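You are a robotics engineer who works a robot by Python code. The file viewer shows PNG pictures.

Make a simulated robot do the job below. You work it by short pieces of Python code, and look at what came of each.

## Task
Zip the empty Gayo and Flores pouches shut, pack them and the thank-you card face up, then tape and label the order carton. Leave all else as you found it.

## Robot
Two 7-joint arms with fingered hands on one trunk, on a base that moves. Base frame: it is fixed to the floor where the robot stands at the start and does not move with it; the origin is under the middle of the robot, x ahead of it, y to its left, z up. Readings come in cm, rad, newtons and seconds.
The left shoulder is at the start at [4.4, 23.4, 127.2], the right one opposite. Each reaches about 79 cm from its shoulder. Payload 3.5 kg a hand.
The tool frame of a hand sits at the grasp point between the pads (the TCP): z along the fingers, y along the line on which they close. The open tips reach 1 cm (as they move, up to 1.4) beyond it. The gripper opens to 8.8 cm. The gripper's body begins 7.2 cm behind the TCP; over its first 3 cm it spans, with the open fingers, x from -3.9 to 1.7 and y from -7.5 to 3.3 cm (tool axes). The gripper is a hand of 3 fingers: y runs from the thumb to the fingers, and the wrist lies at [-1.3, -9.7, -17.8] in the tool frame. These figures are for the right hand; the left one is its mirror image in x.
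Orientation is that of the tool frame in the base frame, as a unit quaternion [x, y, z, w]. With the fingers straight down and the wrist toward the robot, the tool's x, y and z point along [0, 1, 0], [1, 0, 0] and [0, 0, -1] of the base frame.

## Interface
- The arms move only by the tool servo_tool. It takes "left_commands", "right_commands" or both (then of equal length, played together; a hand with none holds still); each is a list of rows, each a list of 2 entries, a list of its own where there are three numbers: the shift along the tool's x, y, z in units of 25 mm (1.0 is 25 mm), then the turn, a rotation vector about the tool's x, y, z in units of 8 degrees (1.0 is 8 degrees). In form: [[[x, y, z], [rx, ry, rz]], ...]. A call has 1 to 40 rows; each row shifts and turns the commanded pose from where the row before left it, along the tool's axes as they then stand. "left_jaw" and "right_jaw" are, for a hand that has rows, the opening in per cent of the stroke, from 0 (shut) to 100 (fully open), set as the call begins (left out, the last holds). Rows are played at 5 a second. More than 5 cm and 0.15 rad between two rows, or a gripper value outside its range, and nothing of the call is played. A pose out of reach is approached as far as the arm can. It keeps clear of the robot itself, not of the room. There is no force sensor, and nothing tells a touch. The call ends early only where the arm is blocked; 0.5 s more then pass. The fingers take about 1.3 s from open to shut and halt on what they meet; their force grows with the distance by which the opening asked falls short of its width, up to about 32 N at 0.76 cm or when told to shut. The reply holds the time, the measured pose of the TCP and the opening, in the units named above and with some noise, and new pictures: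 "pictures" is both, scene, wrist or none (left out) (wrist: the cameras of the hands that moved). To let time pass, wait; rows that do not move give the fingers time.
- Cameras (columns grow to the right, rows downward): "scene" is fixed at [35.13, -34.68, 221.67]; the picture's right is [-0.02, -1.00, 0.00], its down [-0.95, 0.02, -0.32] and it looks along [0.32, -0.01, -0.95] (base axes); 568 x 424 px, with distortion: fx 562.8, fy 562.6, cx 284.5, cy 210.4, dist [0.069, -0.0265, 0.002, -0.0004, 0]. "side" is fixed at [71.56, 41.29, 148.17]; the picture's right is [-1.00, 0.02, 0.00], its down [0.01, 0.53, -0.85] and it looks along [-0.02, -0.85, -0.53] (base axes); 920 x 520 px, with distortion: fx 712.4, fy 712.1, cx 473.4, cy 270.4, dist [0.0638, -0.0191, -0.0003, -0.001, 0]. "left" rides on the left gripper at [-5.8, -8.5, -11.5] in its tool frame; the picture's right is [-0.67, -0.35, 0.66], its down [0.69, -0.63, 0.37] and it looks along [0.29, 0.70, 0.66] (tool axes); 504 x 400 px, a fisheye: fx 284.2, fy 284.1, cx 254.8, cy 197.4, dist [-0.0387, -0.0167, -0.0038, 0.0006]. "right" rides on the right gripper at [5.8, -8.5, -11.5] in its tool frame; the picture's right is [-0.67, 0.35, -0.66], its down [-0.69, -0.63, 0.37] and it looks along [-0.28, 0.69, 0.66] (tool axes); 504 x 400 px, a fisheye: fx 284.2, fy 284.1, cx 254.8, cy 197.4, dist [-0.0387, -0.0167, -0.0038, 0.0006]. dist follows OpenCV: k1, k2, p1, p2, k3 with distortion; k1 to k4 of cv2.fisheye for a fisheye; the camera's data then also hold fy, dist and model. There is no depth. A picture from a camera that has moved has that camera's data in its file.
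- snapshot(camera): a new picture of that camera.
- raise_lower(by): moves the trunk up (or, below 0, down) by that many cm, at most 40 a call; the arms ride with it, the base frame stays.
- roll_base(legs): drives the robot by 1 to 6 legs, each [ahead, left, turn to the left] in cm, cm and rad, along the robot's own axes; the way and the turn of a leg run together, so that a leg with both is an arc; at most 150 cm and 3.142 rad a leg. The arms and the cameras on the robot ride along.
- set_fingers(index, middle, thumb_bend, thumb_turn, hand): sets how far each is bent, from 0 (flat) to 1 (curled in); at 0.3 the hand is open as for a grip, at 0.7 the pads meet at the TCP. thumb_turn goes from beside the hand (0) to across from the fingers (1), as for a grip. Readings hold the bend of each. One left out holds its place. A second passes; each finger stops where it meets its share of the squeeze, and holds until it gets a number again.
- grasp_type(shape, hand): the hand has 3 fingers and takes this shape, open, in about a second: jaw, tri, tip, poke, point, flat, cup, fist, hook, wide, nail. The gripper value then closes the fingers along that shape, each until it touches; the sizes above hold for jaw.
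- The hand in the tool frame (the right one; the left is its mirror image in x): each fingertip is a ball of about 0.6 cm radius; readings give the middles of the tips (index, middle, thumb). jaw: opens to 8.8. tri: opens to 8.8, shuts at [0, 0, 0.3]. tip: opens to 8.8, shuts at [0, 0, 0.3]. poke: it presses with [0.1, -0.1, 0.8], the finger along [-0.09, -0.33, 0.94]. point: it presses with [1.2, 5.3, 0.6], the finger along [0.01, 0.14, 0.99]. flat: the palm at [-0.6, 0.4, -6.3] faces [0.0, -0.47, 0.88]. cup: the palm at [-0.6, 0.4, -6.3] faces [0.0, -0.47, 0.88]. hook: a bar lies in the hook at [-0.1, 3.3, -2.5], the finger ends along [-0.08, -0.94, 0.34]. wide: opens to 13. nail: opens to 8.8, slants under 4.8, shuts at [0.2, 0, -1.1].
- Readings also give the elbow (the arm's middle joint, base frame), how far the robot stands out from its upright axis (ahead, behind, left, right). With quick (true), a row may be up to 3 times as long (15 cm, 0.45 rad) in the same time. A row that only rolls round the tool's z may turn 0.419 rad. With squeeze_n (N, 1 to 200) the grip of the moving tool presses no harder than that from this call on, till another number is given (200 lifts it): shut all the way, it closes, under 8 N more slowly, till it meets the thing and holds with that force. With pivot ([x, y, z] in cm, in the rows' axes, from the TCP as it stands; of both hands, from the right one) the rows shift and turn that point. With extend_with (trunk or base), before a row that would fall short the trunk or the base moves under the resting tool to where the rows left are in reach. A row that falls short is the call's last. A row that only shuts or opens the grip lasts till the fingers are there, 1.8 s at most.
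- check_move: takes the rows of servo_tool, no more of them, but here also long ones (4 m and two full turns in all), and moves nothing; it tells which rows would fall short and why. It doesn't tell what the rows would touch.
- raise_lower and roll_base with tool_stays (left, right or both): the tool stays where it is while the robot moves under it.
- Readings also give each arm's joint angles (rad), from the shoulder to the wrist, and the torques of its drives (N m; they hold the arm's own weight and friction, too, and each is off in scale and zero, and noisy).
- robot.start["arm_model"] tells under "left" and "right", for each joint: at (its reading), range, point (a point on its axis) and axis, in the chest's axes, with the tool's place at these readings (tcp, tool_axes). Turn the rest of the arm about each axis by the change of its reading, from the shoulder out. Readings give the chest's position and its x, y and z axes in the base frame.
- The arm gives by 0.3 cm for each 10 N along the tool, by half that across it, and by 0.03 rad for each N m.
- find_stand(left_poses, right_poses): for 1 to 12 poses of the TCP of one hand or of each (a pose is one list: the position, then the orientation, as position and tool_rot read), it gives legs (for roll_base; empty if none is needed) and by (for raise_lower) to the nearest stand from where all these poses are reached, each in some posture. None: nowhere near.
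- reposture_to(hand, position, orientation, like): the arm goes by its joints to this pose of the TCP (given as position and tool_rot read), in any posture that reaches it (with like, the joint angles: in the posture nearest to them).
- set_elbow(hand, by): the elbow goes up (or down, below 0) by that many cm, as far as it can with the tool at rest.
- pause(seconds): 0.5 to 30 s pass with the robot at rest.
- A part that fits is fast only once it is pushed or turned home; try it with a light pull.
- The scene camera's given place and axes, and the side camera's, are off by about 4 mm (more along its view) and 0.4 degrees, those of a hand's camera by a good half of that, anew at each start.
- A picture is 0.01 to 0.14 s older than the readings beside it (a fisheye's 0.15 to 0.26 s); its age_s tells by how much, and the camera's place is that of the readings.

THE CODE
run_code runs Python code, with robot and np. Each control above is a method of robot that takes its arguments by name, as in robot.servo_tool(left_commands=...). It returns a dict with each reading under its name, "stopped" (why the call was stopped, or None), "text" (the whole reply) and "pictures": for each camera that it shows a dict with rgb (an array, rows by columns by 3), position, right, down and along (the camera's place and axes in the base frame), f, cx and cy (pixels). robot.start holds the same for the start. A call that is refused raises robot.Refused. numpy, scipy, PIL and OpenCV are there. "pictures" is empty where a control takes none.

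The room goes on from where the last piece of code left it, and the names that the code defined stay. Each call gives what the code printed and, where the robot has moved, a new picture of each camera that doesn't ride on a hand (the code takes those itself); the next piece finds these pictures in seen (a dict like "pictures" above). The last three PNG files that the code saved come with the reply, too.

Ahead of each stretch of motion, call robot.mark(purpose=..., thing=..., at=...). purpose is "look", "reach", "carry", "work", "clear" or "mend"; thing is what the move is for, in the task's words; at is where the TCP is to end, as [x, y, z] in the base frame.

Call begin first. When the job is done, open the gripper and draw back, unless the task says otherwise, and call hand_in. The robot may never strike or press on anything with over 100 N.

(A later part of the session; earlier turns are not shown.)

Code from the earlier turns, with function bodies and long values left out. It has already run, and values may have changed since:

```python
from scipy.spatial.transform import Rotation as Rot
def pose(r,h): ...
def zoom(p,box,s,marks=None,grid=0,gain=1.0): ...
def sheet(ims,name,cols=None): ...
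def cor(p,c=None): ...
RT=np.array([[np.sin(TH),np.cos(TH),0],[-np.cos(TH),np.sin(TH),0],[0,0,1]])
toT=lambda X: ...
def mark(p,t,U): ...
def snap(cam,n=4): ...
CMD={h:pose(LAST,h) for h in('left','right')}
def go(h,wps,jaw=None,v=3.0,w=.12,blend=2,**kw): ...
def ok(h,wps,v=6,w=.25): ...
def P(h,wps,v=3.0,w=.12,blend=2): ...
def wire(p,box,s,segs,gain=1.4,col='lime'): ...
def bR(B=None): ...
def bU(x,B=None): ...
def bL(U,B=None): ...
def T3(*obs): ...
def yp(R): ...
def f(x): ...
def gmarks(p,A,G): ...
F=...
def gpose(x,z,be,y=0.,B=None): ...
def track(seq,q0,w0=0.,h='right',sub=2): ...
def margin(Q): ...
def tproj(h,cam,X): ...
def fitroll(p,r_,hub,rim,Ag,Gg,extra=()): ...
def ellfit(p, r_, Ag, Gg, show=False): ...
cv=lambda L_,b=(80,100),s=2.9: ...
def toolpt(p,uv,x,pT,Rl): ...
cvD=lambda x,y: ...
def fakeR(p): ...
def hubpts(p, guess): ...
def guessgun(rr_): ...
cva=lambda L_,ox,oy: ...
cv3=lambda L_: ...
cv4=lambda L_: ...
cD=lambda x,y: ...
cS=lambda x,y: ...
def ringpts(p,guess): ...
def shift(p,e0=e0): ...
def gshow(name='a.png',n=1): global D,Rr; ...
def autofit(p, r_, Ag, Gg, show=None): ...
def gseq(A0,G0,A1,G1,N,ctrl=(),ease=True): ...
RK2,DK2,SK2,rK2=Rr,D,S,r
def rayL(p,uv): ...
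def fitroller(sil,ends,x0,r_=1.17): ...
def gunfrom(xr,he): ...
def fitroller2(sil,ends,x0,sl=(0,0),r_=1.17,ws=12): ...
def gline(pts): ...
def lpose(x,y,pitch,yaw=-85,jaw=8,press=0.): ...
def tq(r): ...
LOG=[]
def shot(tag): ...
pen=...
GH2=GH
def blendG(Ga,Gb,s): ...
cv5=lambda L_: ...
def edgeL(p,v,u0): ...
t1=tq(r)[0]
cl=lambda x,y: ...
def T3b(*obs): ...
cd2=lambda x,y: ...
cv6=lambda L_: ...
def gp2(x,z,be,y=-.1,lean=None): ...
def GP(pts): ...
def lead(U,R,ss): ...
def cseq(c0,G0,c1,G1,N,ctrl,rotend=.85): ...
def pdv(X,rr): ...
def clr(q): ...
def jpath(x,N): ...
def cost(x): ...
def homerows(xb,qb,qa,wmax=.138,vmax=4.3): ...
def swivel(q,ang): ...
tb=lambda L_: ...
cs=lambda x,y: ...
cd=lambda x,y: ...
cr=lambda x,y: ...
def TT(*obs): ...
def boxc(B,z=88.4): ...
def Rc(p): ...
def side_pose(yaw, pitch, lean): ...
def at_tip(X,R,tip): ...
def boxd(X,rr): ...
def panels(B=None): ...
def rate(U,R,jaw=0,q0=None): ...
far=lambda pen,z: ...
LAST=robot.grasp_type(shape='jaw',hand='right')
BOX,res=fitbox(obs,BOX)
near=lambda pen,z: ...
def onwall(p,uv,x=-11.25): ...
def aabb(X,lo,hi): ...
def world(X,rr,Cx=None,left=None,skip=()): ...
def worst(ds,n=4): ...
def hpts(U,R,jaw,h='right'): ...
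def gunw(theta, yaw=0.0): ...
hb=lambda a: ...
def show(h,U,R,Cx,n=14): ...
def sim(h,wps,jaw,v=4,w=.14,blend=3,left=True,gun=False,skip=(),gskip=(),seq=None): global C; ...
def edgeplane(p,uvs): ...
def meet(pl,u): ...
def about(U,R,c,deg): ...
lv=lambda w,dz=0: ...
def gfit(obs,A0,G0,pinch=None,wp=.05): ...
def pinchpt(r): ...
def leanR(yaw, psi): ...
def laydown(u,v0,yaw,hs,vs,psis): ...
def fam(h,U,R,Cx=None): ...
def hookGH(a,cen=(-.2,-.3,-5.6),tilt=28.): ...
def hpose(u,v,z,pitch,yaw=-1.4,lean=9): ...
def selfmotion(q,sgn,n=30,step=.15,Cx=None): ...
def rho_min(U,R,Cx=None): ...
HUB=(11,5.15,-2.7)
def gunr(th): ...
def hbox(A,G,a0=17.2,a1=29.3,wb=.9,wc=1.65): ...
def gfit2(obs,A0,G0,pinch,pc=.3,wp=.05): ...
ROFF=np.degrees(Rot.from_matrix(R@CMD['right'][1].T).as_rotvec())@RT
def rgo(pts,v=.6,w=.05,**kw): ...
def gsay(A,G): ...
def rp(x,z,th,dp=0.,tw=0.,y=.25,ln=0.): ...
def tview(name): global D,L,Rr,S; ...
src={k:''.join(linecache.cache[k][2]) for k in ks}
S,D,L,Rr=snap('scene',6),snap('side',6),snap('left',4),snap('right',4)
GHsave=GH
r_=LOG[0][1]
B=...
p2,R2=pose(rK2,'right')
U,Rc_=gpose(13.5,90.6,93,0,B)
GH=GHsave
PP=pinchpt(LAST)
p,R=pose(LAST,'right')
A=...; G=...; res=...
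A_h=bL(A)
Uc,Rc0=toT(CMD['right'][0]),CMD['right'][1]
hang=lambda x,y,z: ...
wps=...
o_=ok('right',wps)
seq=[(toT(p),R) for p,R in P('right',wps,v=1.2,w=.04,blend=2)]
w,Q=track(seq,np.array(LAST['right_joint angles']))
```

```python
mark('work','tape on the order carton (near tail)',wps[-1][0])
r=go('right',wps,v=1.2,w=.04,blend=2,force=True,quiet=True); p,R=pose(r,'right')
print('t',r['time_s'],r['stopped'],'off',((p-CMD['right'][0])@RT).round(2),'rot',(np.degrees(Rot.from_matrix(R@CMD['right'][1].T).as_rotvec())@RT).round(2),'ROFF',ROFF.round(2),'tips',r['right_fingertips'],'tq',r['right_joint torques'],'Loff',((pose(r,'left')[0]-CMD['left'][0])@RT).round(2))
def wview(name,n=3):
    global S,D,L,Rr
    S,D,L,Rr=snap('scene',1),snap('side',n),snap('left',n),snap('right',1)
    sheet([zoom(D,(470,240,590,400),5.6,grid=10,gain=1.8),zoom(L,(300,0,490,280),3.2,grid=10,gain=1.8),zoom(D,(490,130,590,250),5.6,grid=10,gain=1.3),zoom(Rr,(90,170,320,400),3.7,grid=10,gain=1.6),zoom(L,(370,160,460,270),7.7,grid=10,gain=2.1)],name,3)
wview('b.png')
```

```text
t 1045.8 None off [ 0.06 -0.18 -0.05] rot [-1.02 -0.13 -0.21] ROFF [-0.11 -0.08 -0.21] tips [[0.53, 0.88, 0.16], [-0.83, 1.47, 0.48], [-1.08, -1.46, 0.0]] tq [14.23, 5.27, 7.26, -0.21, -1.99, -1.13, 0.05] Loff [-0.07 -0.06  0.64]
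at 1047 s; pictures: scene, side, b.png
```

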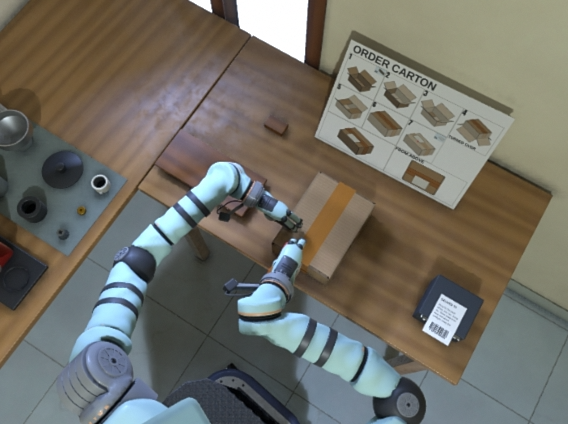

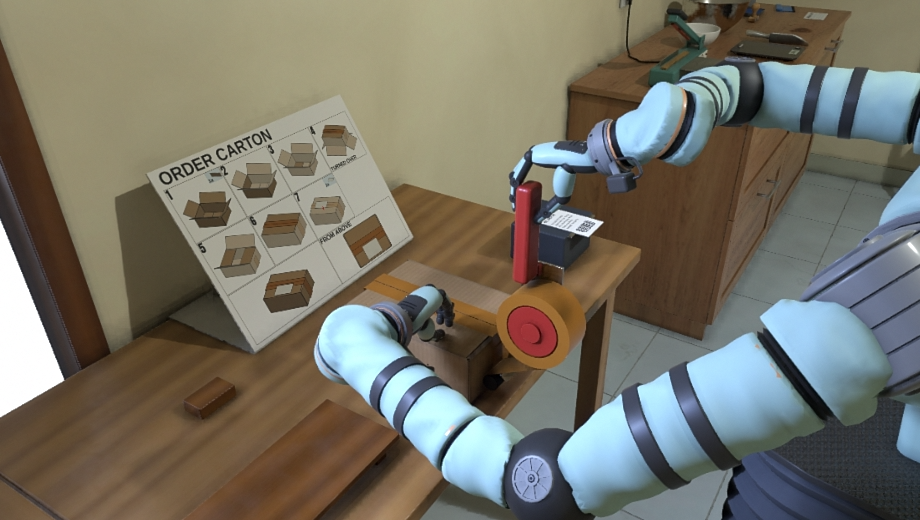

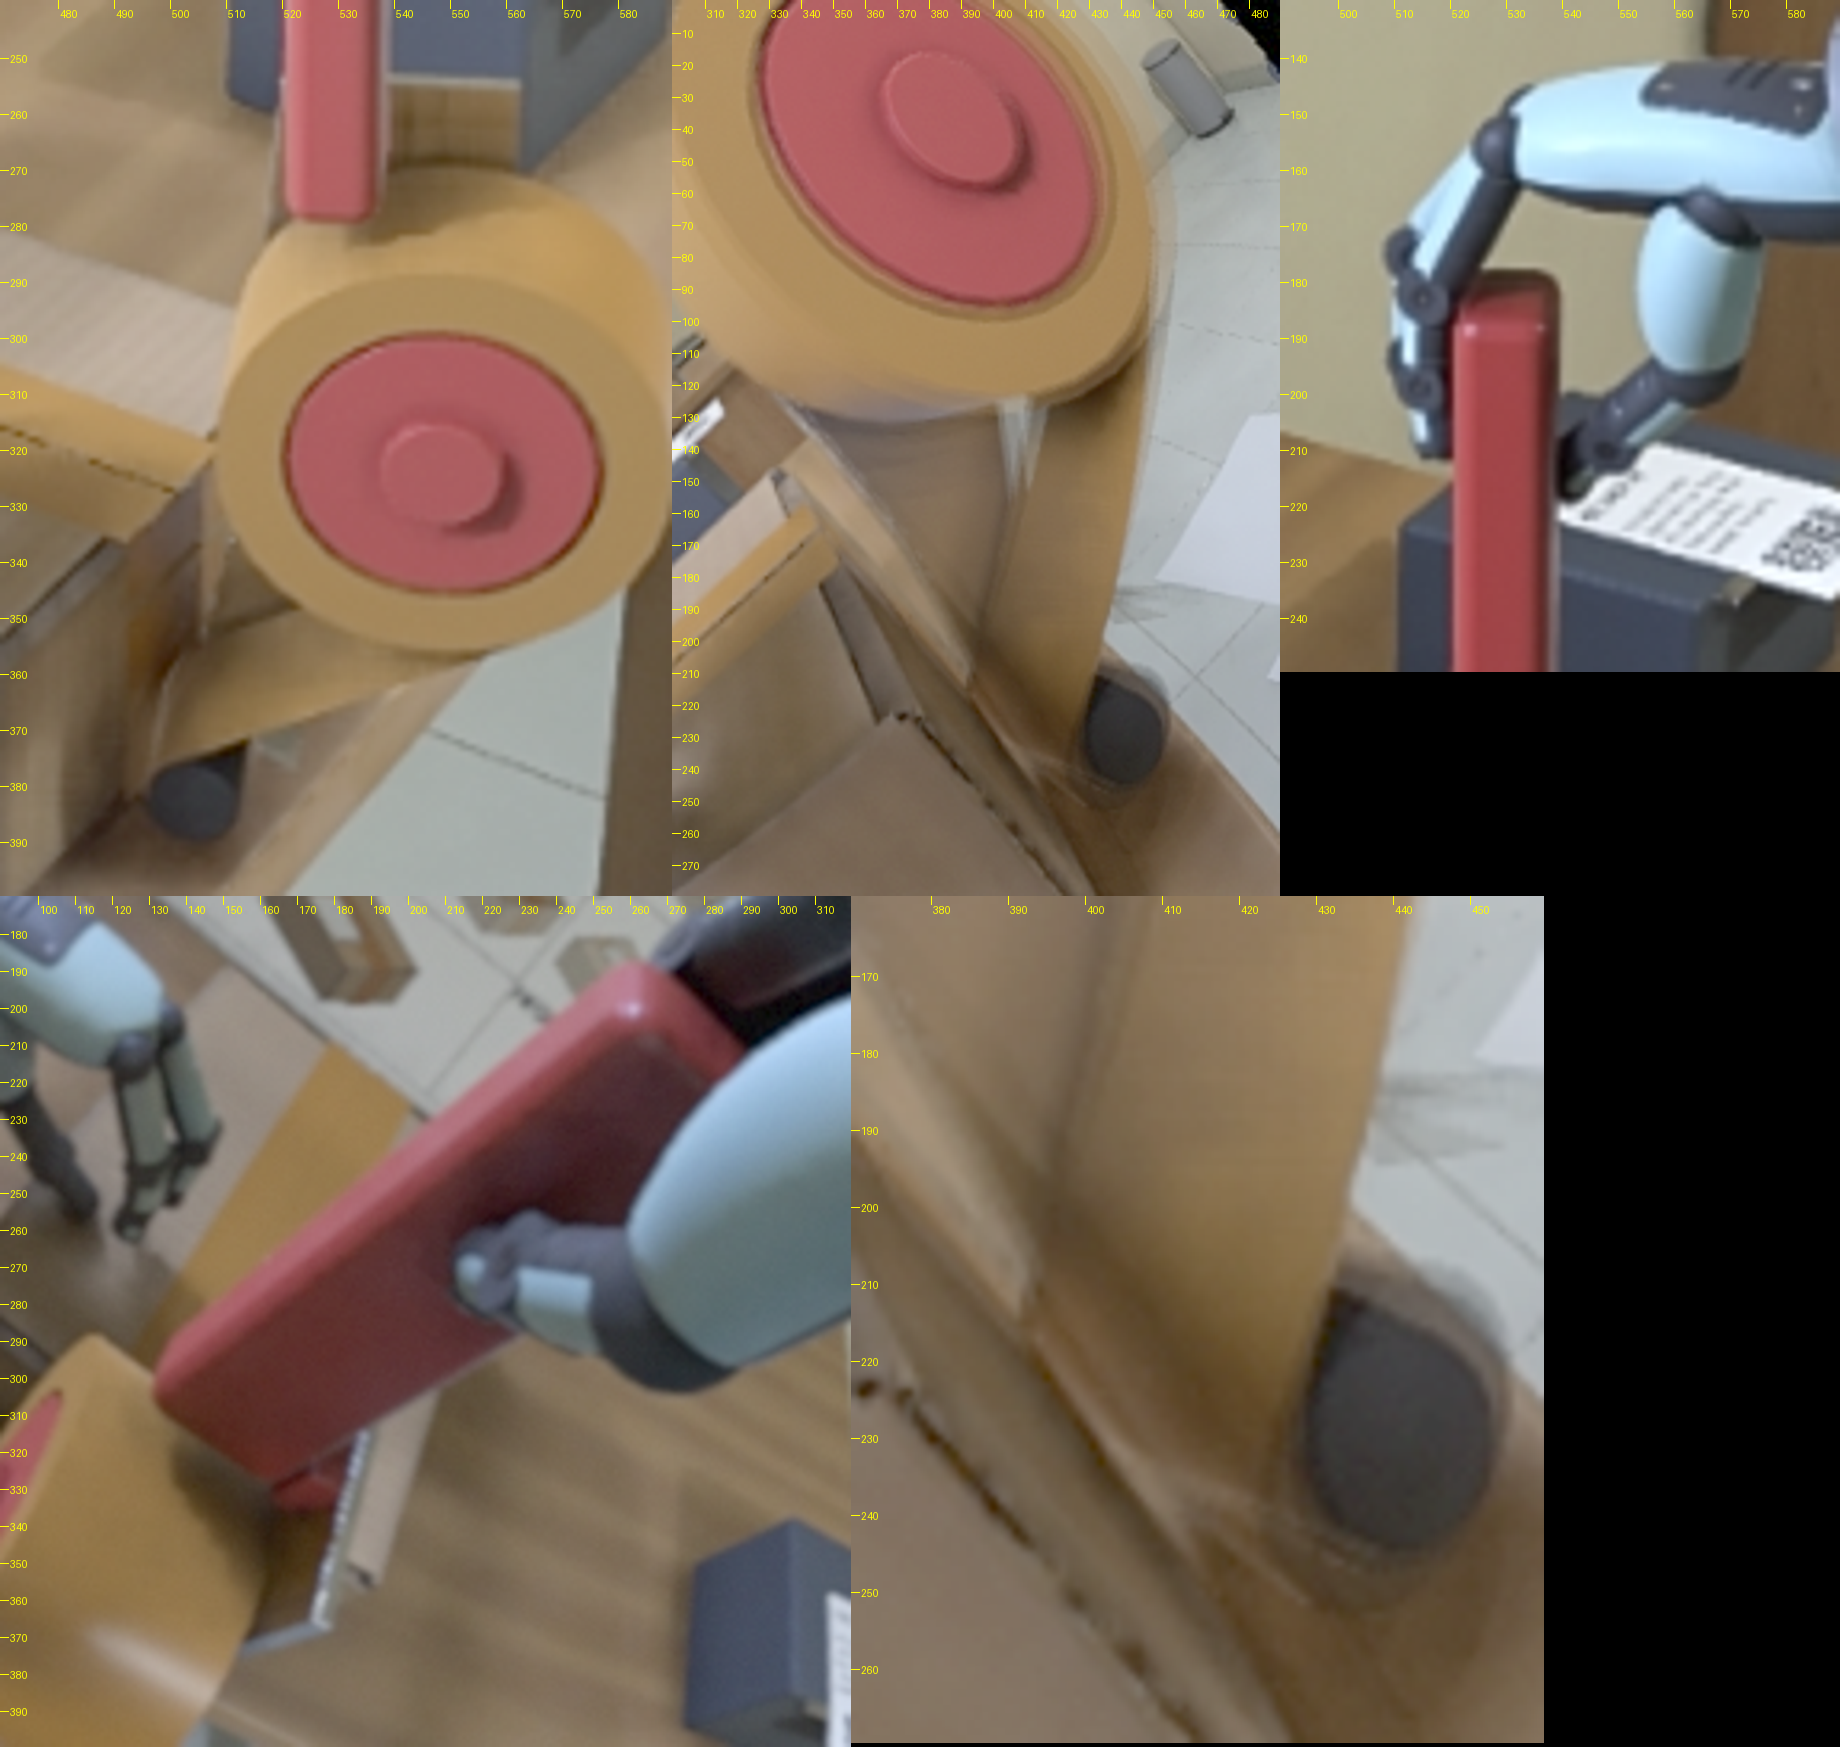

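```python
wps=[rp(-12.45,82.7,7,16,3,.55)+(.7,),hang(-12.0,.55,82.9)+(.7,)]
mark('mend','tape gun',wps[-1][0])
r=go('right',wps,v=.7,w=.045,blend=1,force=True,quiet=True); p,R=pose(r,'right')
def rsay(r):
    p,R=pose(r,'right'); print('t',r['time_s'],r['stopped'],'off',((p-CMD['right'][0])@RT).round(2),'rot',(np.degrees(Rot.from_matrix(R@CMD['right'][1].T).as_rotvec())@RT).round(2),'tips',r['right_fingertips'],'tq',r['right_joint torques'],'Loff',((pose(r,'left')[0]-CMD['left'][0])@RT).round(2))
rsay(r); wview('c.png',2)
```

```text
t 1049.0 None off [ 0.06 -0.02 -0.01] rot [ 0.16 -0.26 -0.23] tips [[0.49, 1.1, 0.28], [-0.84, 1.31, 0.18], [0.0, -1.76, 0.16]] tq [13.75, 3.11, 6.63, 0.01, -0.81, -0.51, 0.15] Loff [-0.13 -0.02  0.57]
at 1050 s; pictures: scene, side, c.png
```

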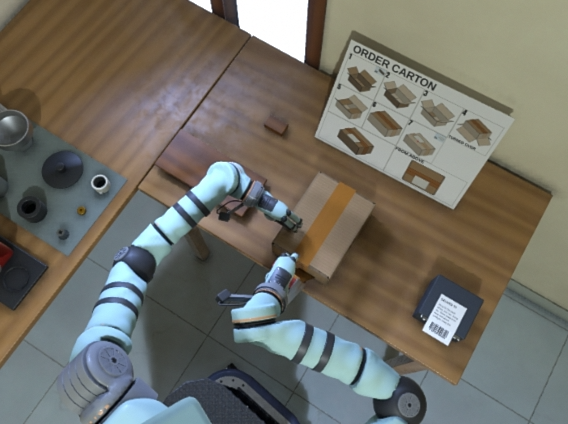

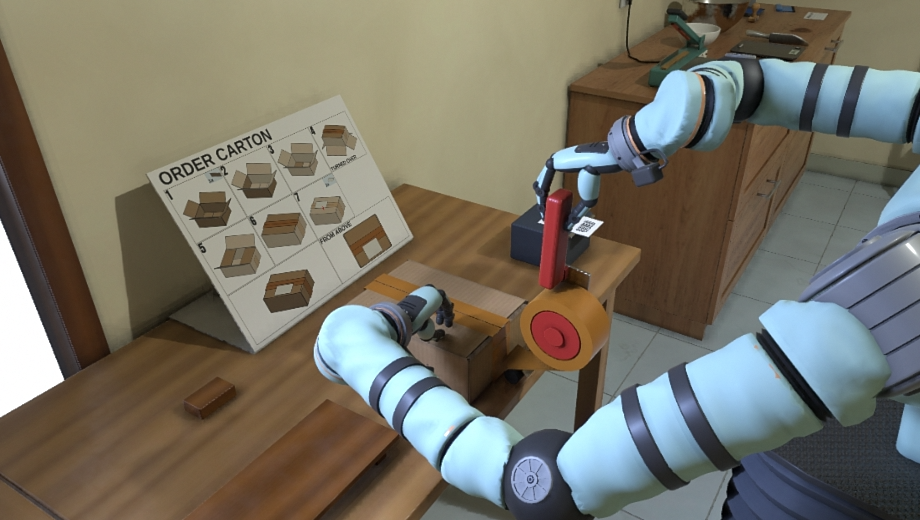

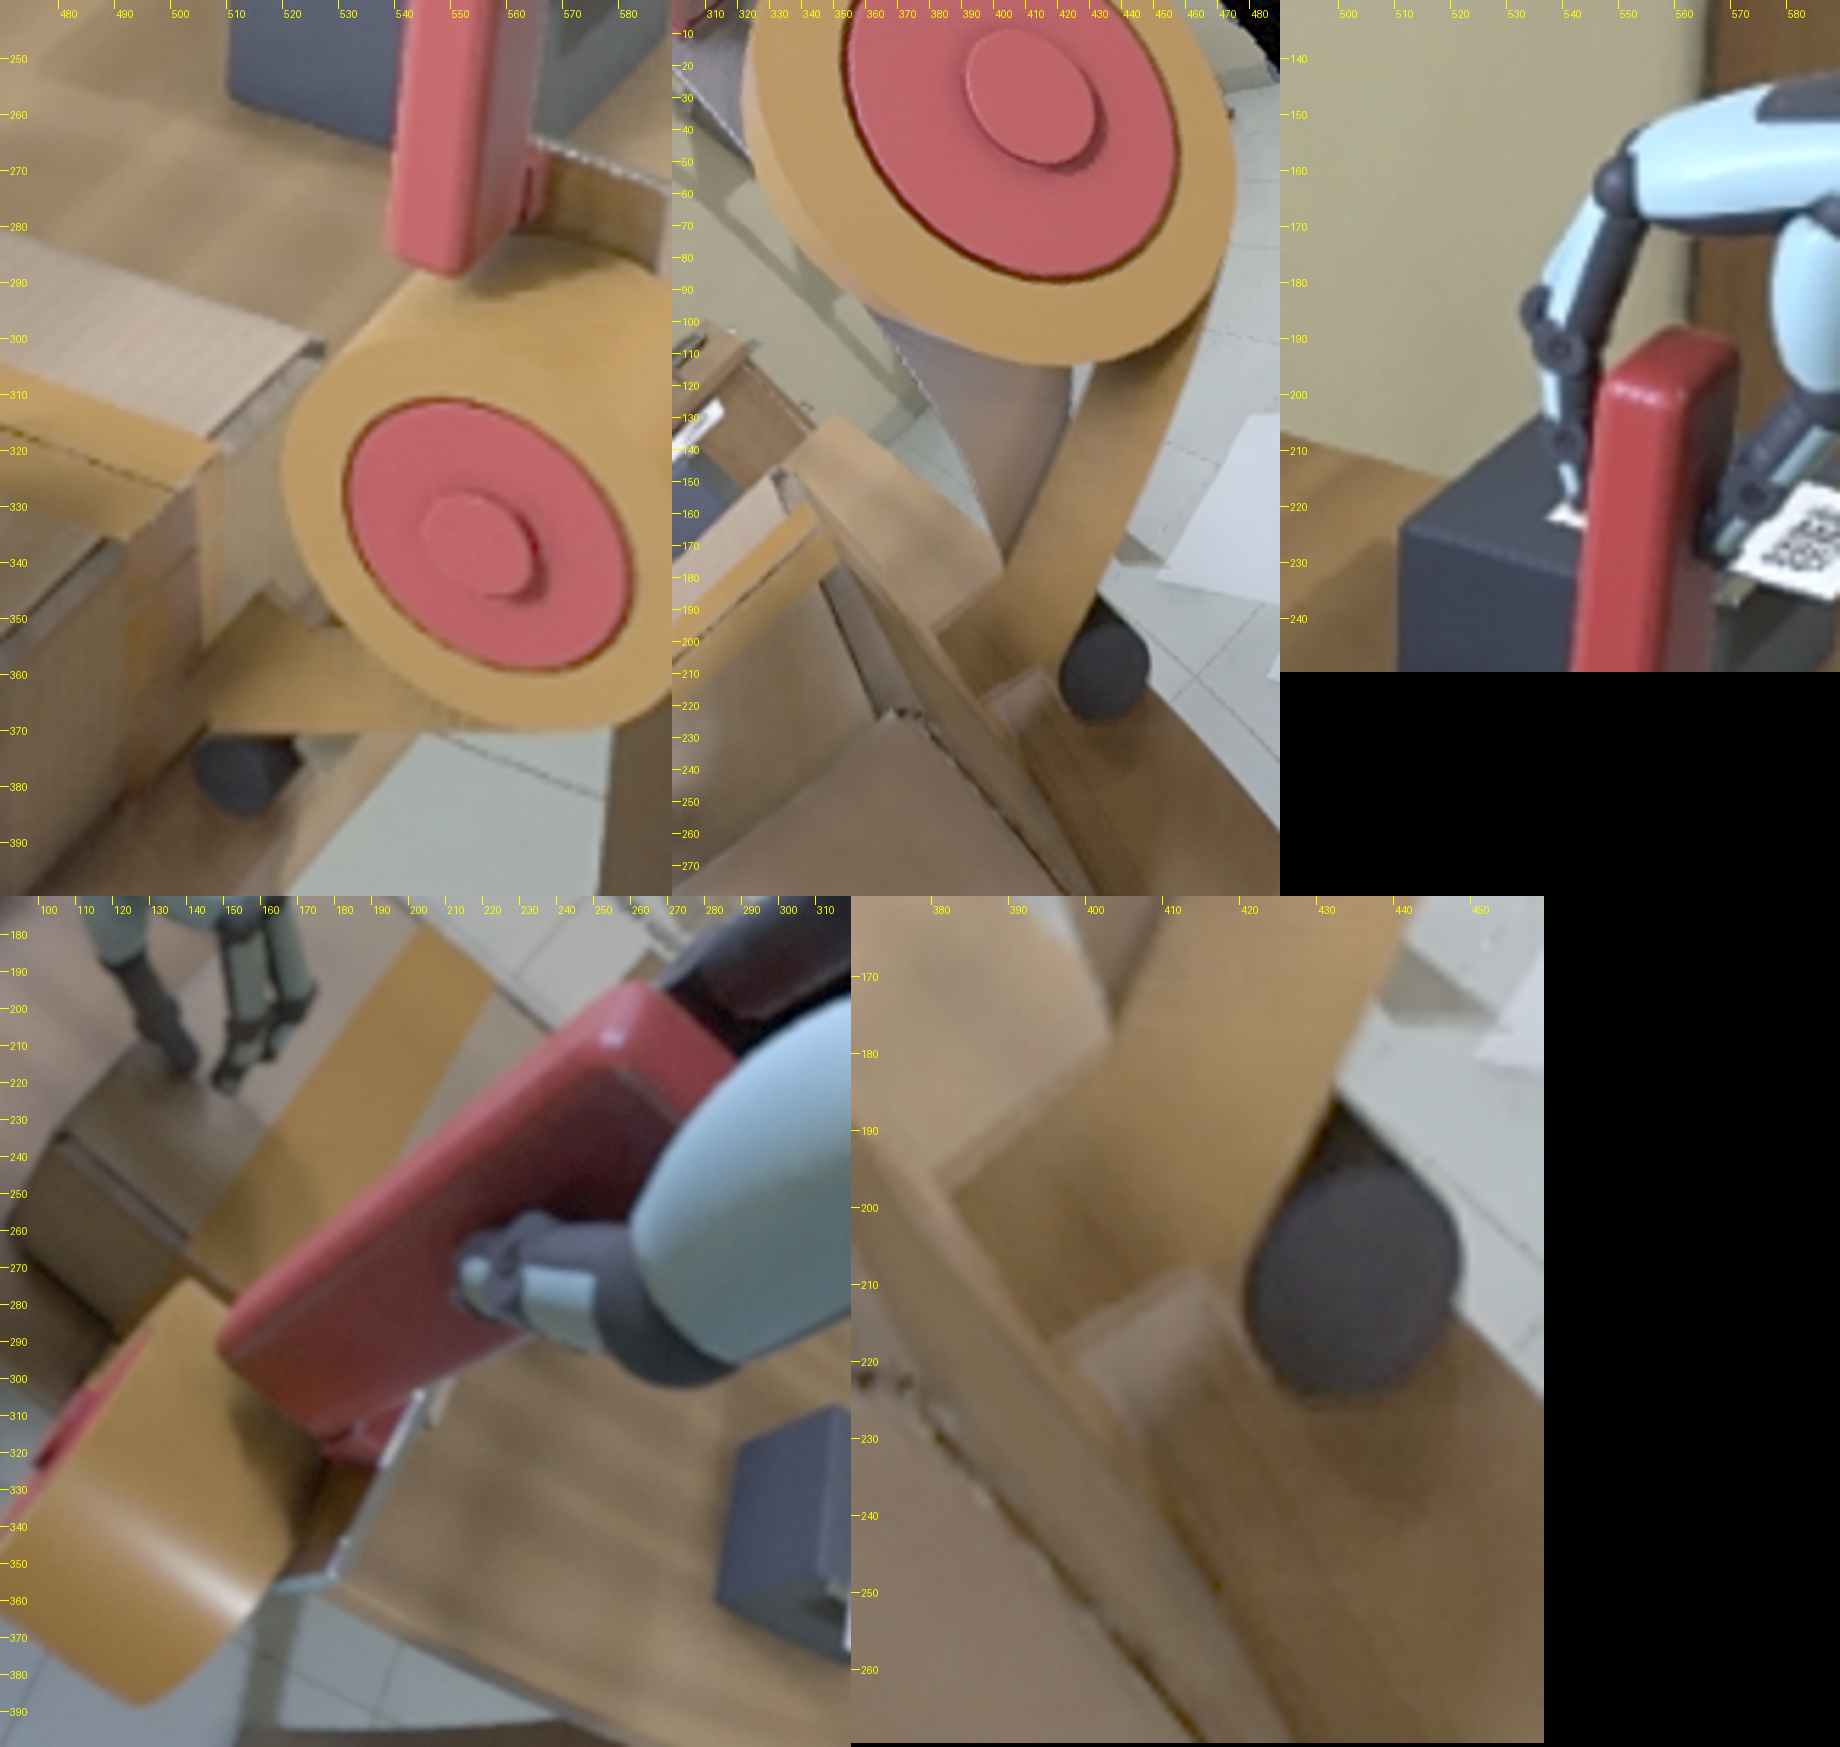

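```python
S,D,L,Rr=snap('scene',3),snap('side',8),snap('left',6),snap('right',2)
LW,DW=L,D
PP=pinchpt(LAST)
A,G,res=gfit2([(D,(512.5,377),'rt'),(D,(555.2,336.7),HUB),(D,(589.5,274),'pc2'),(L,(434.4,210.3),'rt',.5),(L,(411.5,30),HUB,.3),(Rr,(180,353),'pc2',.3)],bU([-13,.4,82.6]),gunr(13),PP)
gsay(A,G); print(res)
sheet([zoom(L,(360,140,470,260),7.6,grid=10,gain=2.2),zoom(D,(480,315,560,395),11,grid=5,gain=2.3),zoom(LOG[6][5],(300,110,470,290),5,grid=10,gain=2.0),zoom(LOG[6][3],(470,300,560,390),9.5,grid=10,gain=2.0)],'a.png',2)
```

```text
roller [-14.33  -0.8   82.11] ends [-14.34   1.7   82.  ] [-14.32  -3.29  82.22] lean back 8.1 twist 0.3 tilt 2.5 pinch [26.18  0.95  0.3 ]
[-1.  -0.6 -0.2  0.4 -0.7  0.8  0.5 -1.7  0.9  0.   1.3  1.   0.4  0. ]
at 1056 s; pictures: a.png
```

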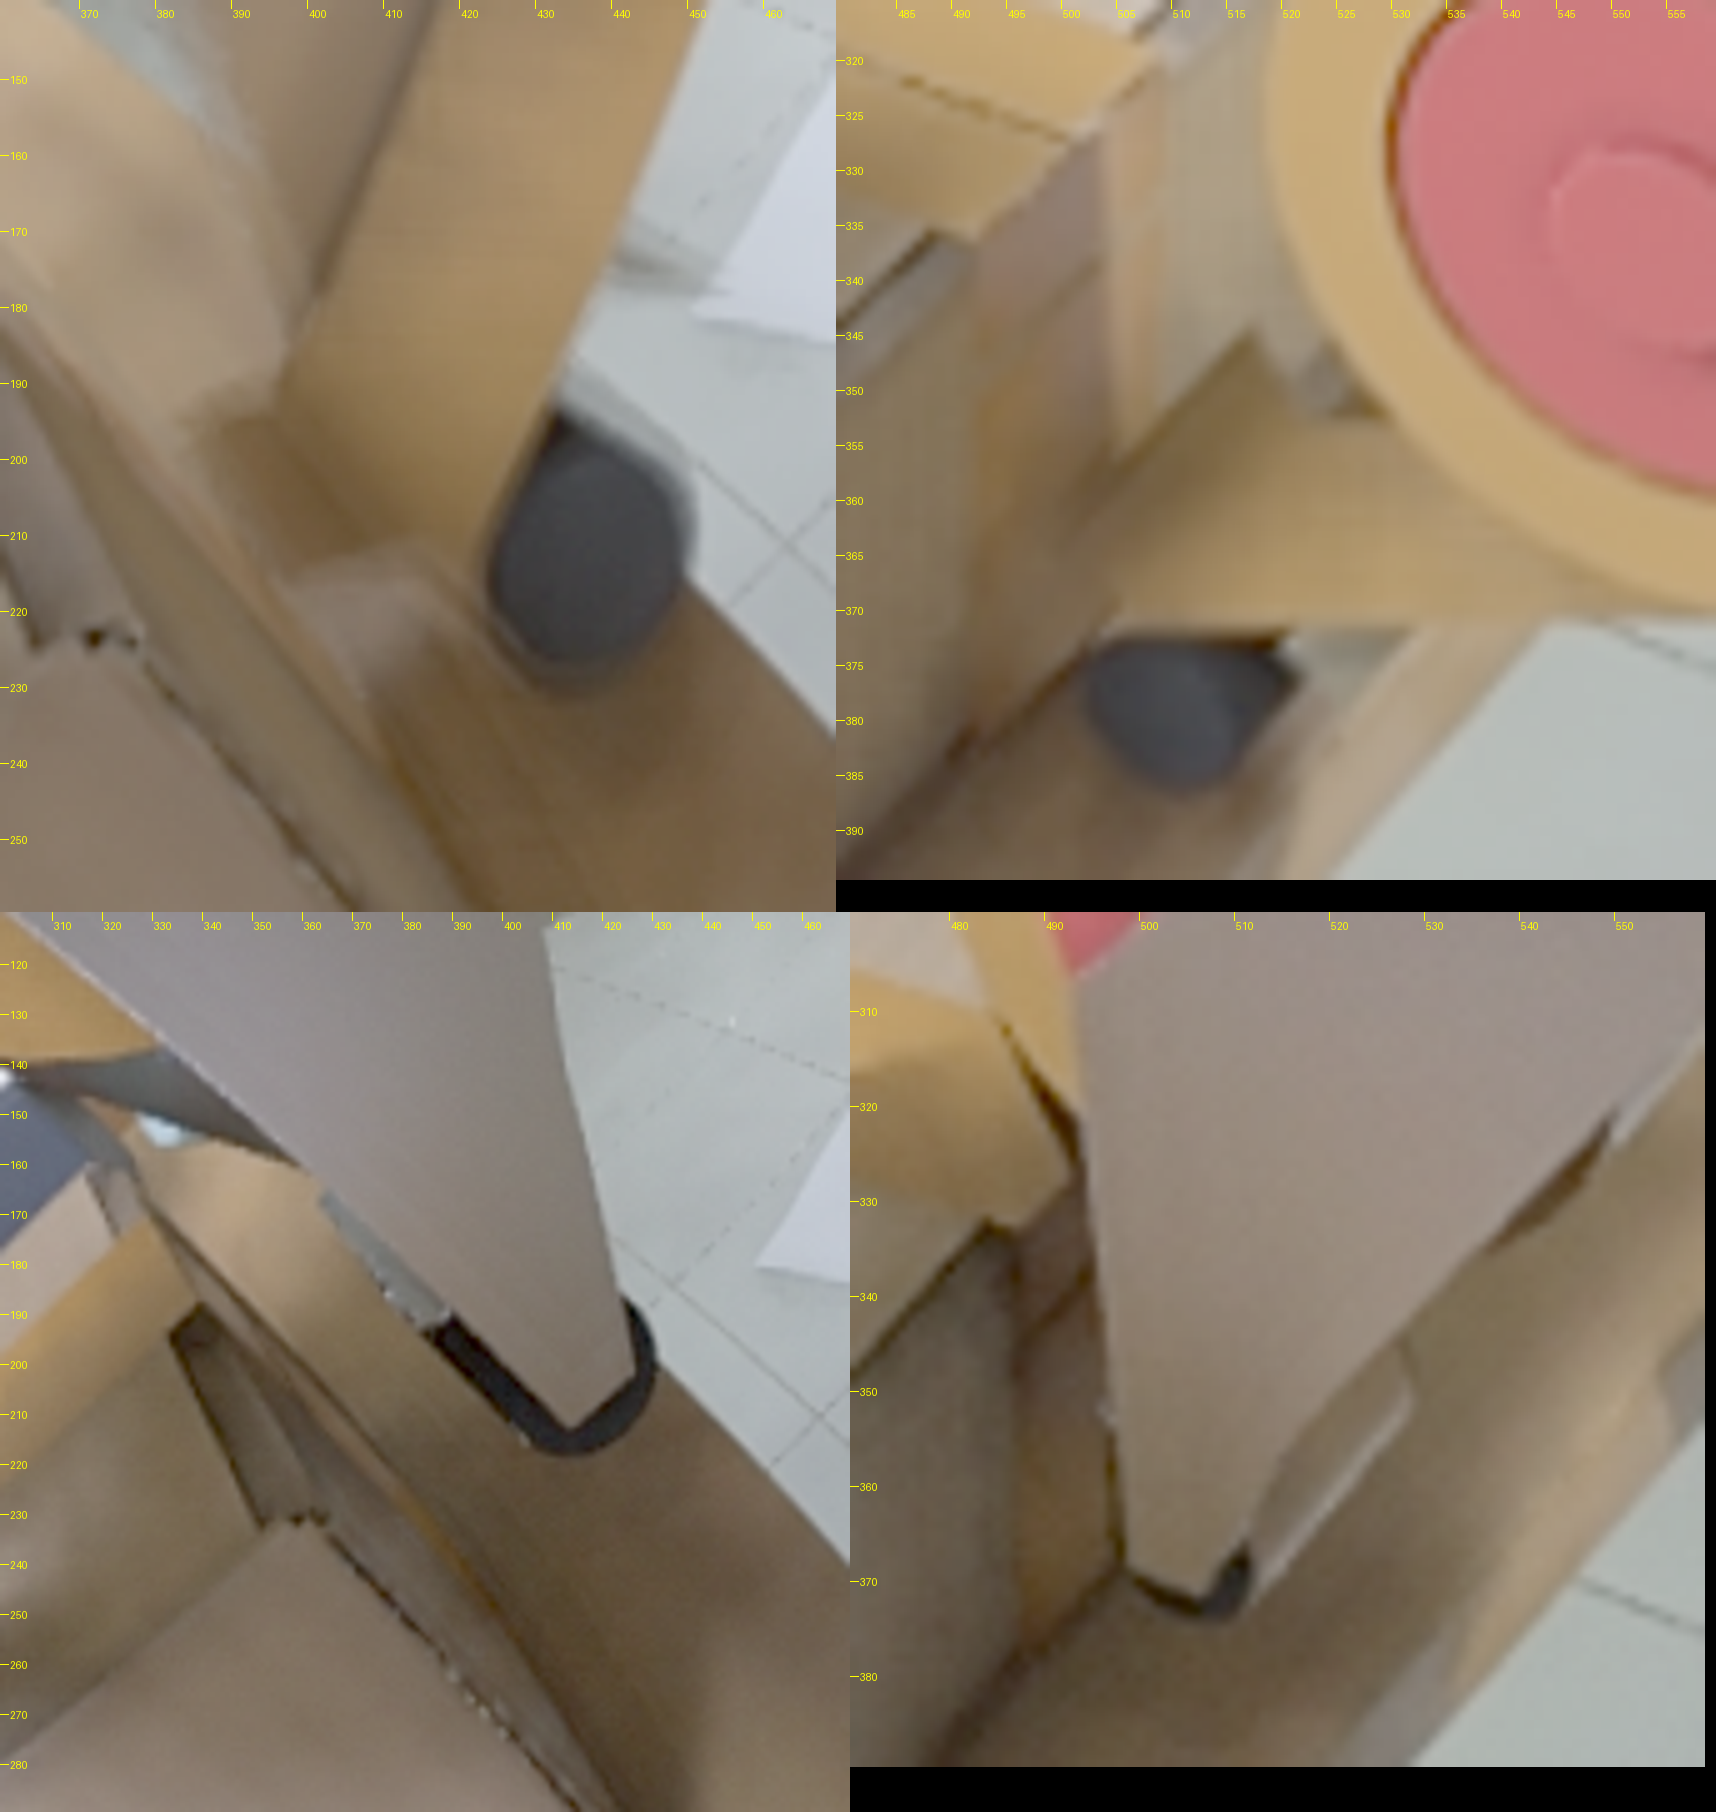

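```python
fr=[]
for i in range(6):
    fr.append((snap('left',1),snap('side',1)))
sheet([zoom(a,(365,160,465,250),6,grid=10,gain=2.2) for a,b in fr],'a.png',3)
sheet([zoom(b,(480,320,545,395),9,grid=5,gain=2.3) for a,b in fr],'b.png',3)
```

```text
at 1060 s; pictures: a.png, b.png
```

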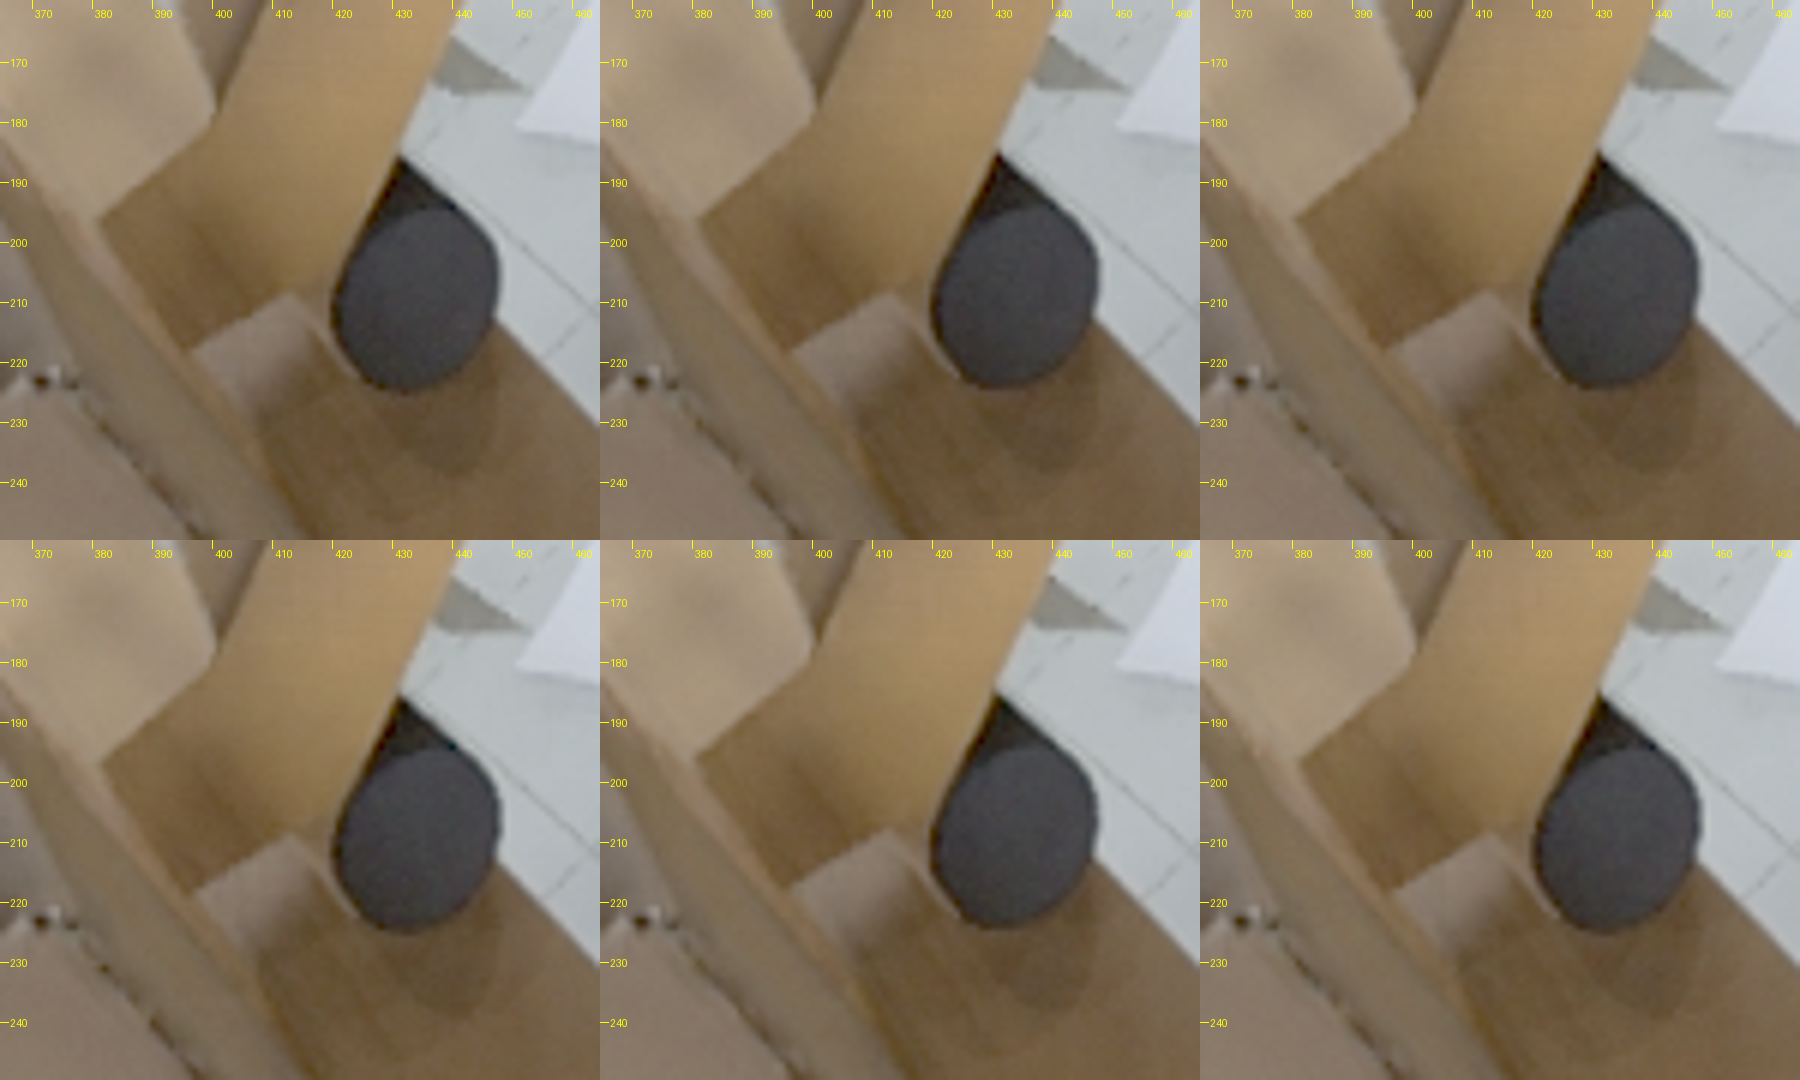

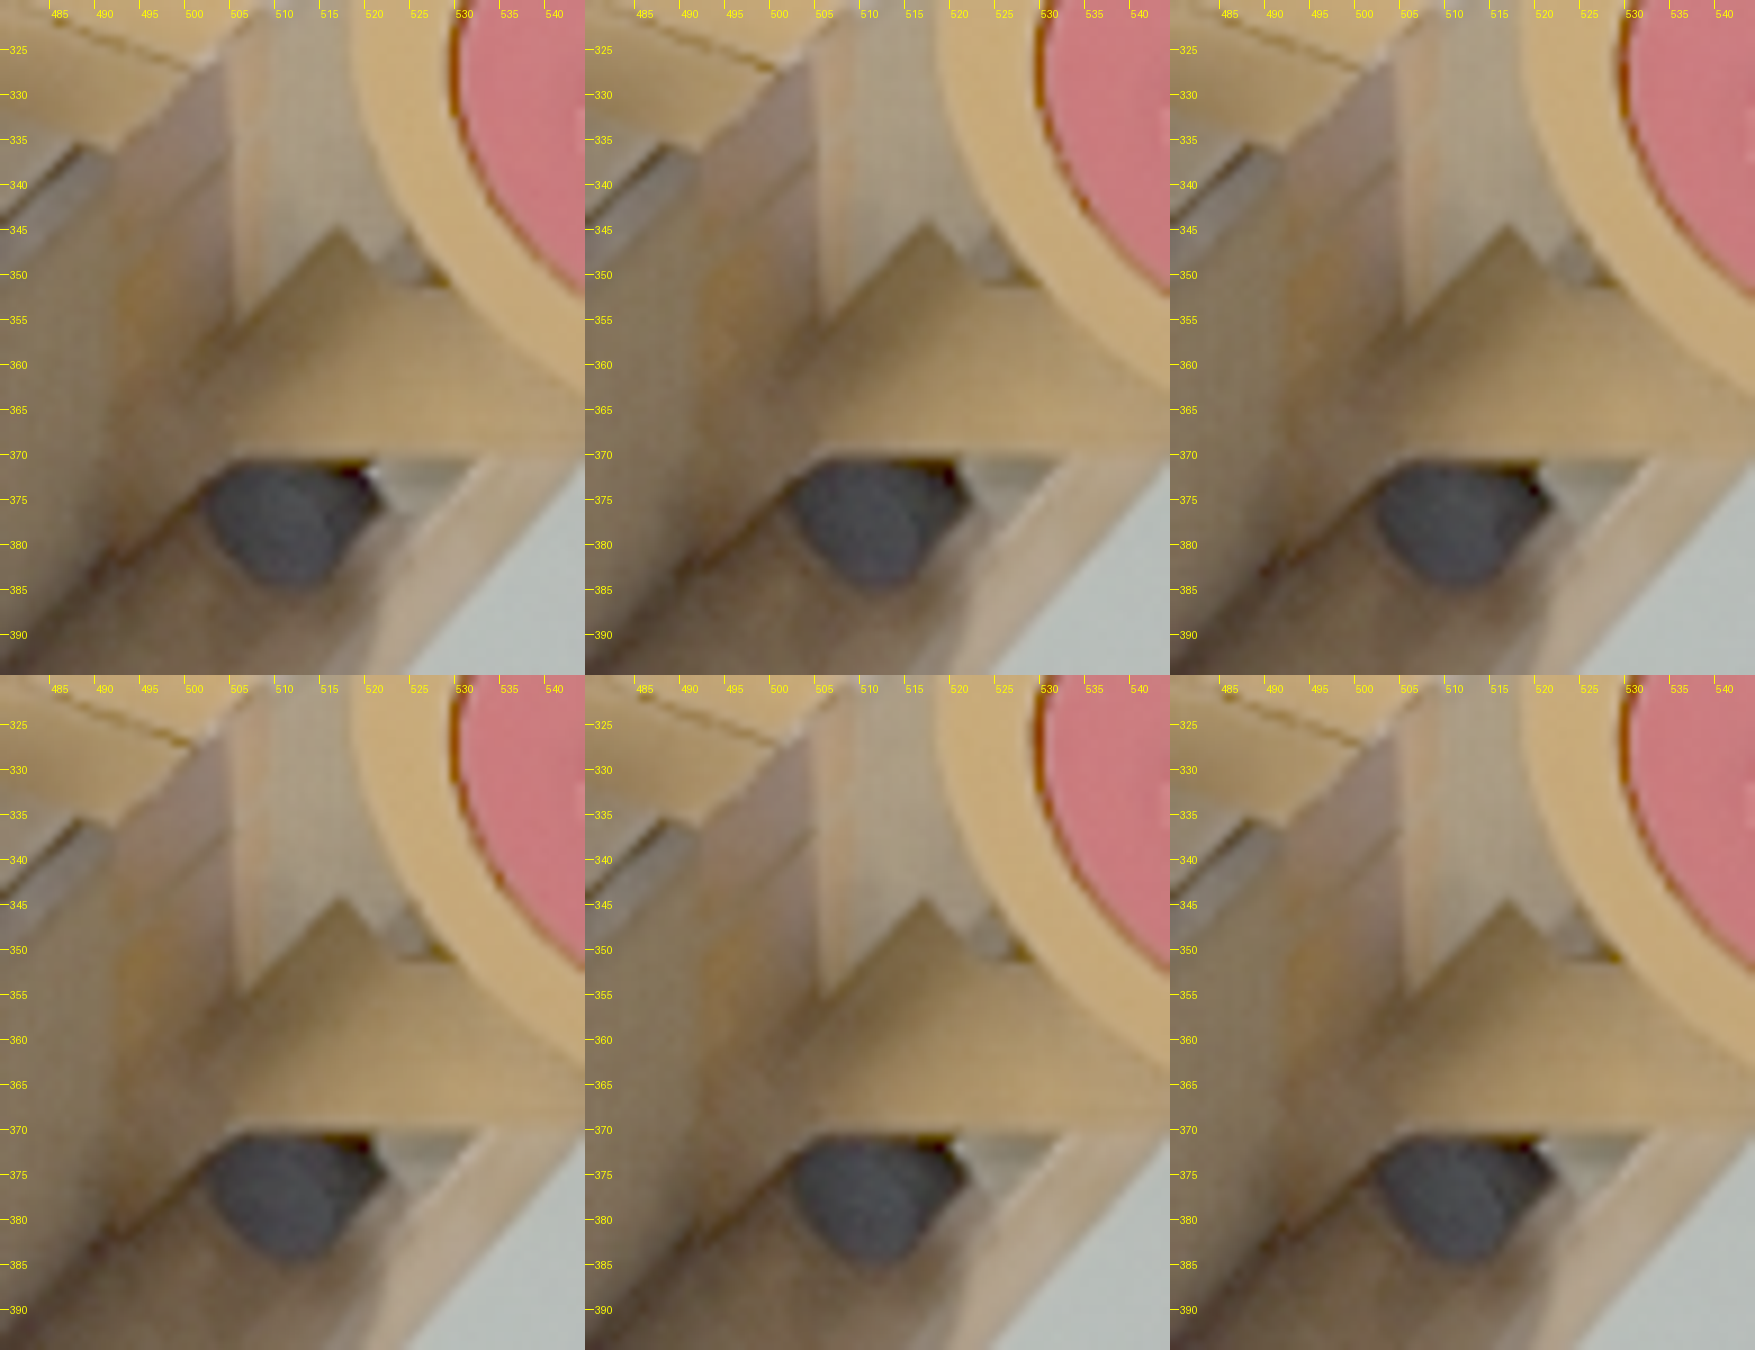

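```python
L,D=snap('left',4),snap('side',6)
for a,b in [((381,196.3),(517,344.5)),((396.7,218),(499.5,363)),((401.3,179.5),(522,351.3)),((420,207),(505,370.3))]:
    X,e=T3((L,a),(D,b)); print(bL(X).round(2),np.round(e,2),'on wall L',onwall(L,a),'D',onwall(D,b))
PP=pinchpt(LAST)
A,G,res=gfit2([(D,(510.3,376.5),'rt'),(D,(555.2,336.7),HUB),(D,(589.5,274),'pc2'),(L,(433.5,209.3),'rt',.5),(L,(411.5,30),HUB,.3),(Rr,(180,353),'pc2',.3)],bU([-13,.4,82.6]),gunr(13),PP)
gsay(A,G); print(res)
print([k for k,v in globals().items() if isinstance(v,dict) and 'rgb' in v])
```

```text
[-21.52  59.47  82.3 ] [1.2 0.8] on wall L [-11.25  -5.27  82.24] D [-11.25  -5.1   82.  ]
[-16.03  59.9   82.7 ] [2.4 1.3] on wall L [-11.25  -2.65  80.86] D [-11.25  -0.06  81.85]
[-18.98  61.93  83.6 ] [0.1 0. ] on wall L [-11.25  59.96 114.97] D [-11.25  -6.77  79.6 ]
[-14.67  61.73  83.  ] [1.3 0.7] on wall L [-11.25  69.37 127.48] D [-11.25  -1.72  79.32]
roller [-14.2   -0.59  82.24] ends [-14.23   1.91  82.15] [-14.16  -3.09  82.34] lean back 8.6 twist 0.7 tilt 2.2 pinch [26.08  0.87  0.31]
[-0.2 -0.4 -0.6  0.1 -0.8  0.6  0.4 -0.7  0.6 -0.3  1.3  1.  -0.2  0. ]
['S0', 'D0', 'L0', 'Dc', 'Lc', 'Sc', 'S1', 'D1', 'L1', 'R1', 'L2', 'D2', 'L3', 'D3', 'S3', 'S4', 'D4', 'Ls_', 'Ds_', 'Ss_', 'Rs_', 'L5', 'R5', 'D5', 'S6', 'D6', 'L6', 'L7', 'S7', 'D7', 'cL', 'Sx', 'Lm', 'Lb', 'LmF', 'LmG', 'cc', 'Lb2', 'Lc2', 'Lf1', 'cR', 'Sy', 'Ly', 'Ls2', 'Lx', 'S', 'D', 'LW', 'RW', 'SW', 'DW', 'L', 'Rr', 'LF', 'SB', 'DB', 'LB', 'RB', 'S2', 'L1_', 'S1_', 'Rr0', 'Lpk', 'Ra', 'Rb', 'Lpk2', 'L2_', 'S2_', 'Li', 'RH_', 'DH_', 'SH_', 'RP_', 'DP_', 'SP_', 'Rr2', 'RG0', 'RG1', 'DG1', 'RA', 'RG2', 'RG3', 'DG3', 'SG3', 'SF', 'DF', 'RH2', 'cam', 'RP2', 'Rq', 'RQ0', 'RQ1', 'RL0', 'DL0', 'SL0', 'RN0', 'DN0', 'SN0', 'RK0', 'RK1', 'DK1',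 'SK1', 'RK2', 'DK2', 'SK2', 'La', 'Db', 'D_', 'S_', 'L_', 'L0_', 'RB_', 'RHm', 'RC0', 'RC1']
at 1063 s; pictures: none, as the robot has not moved
```

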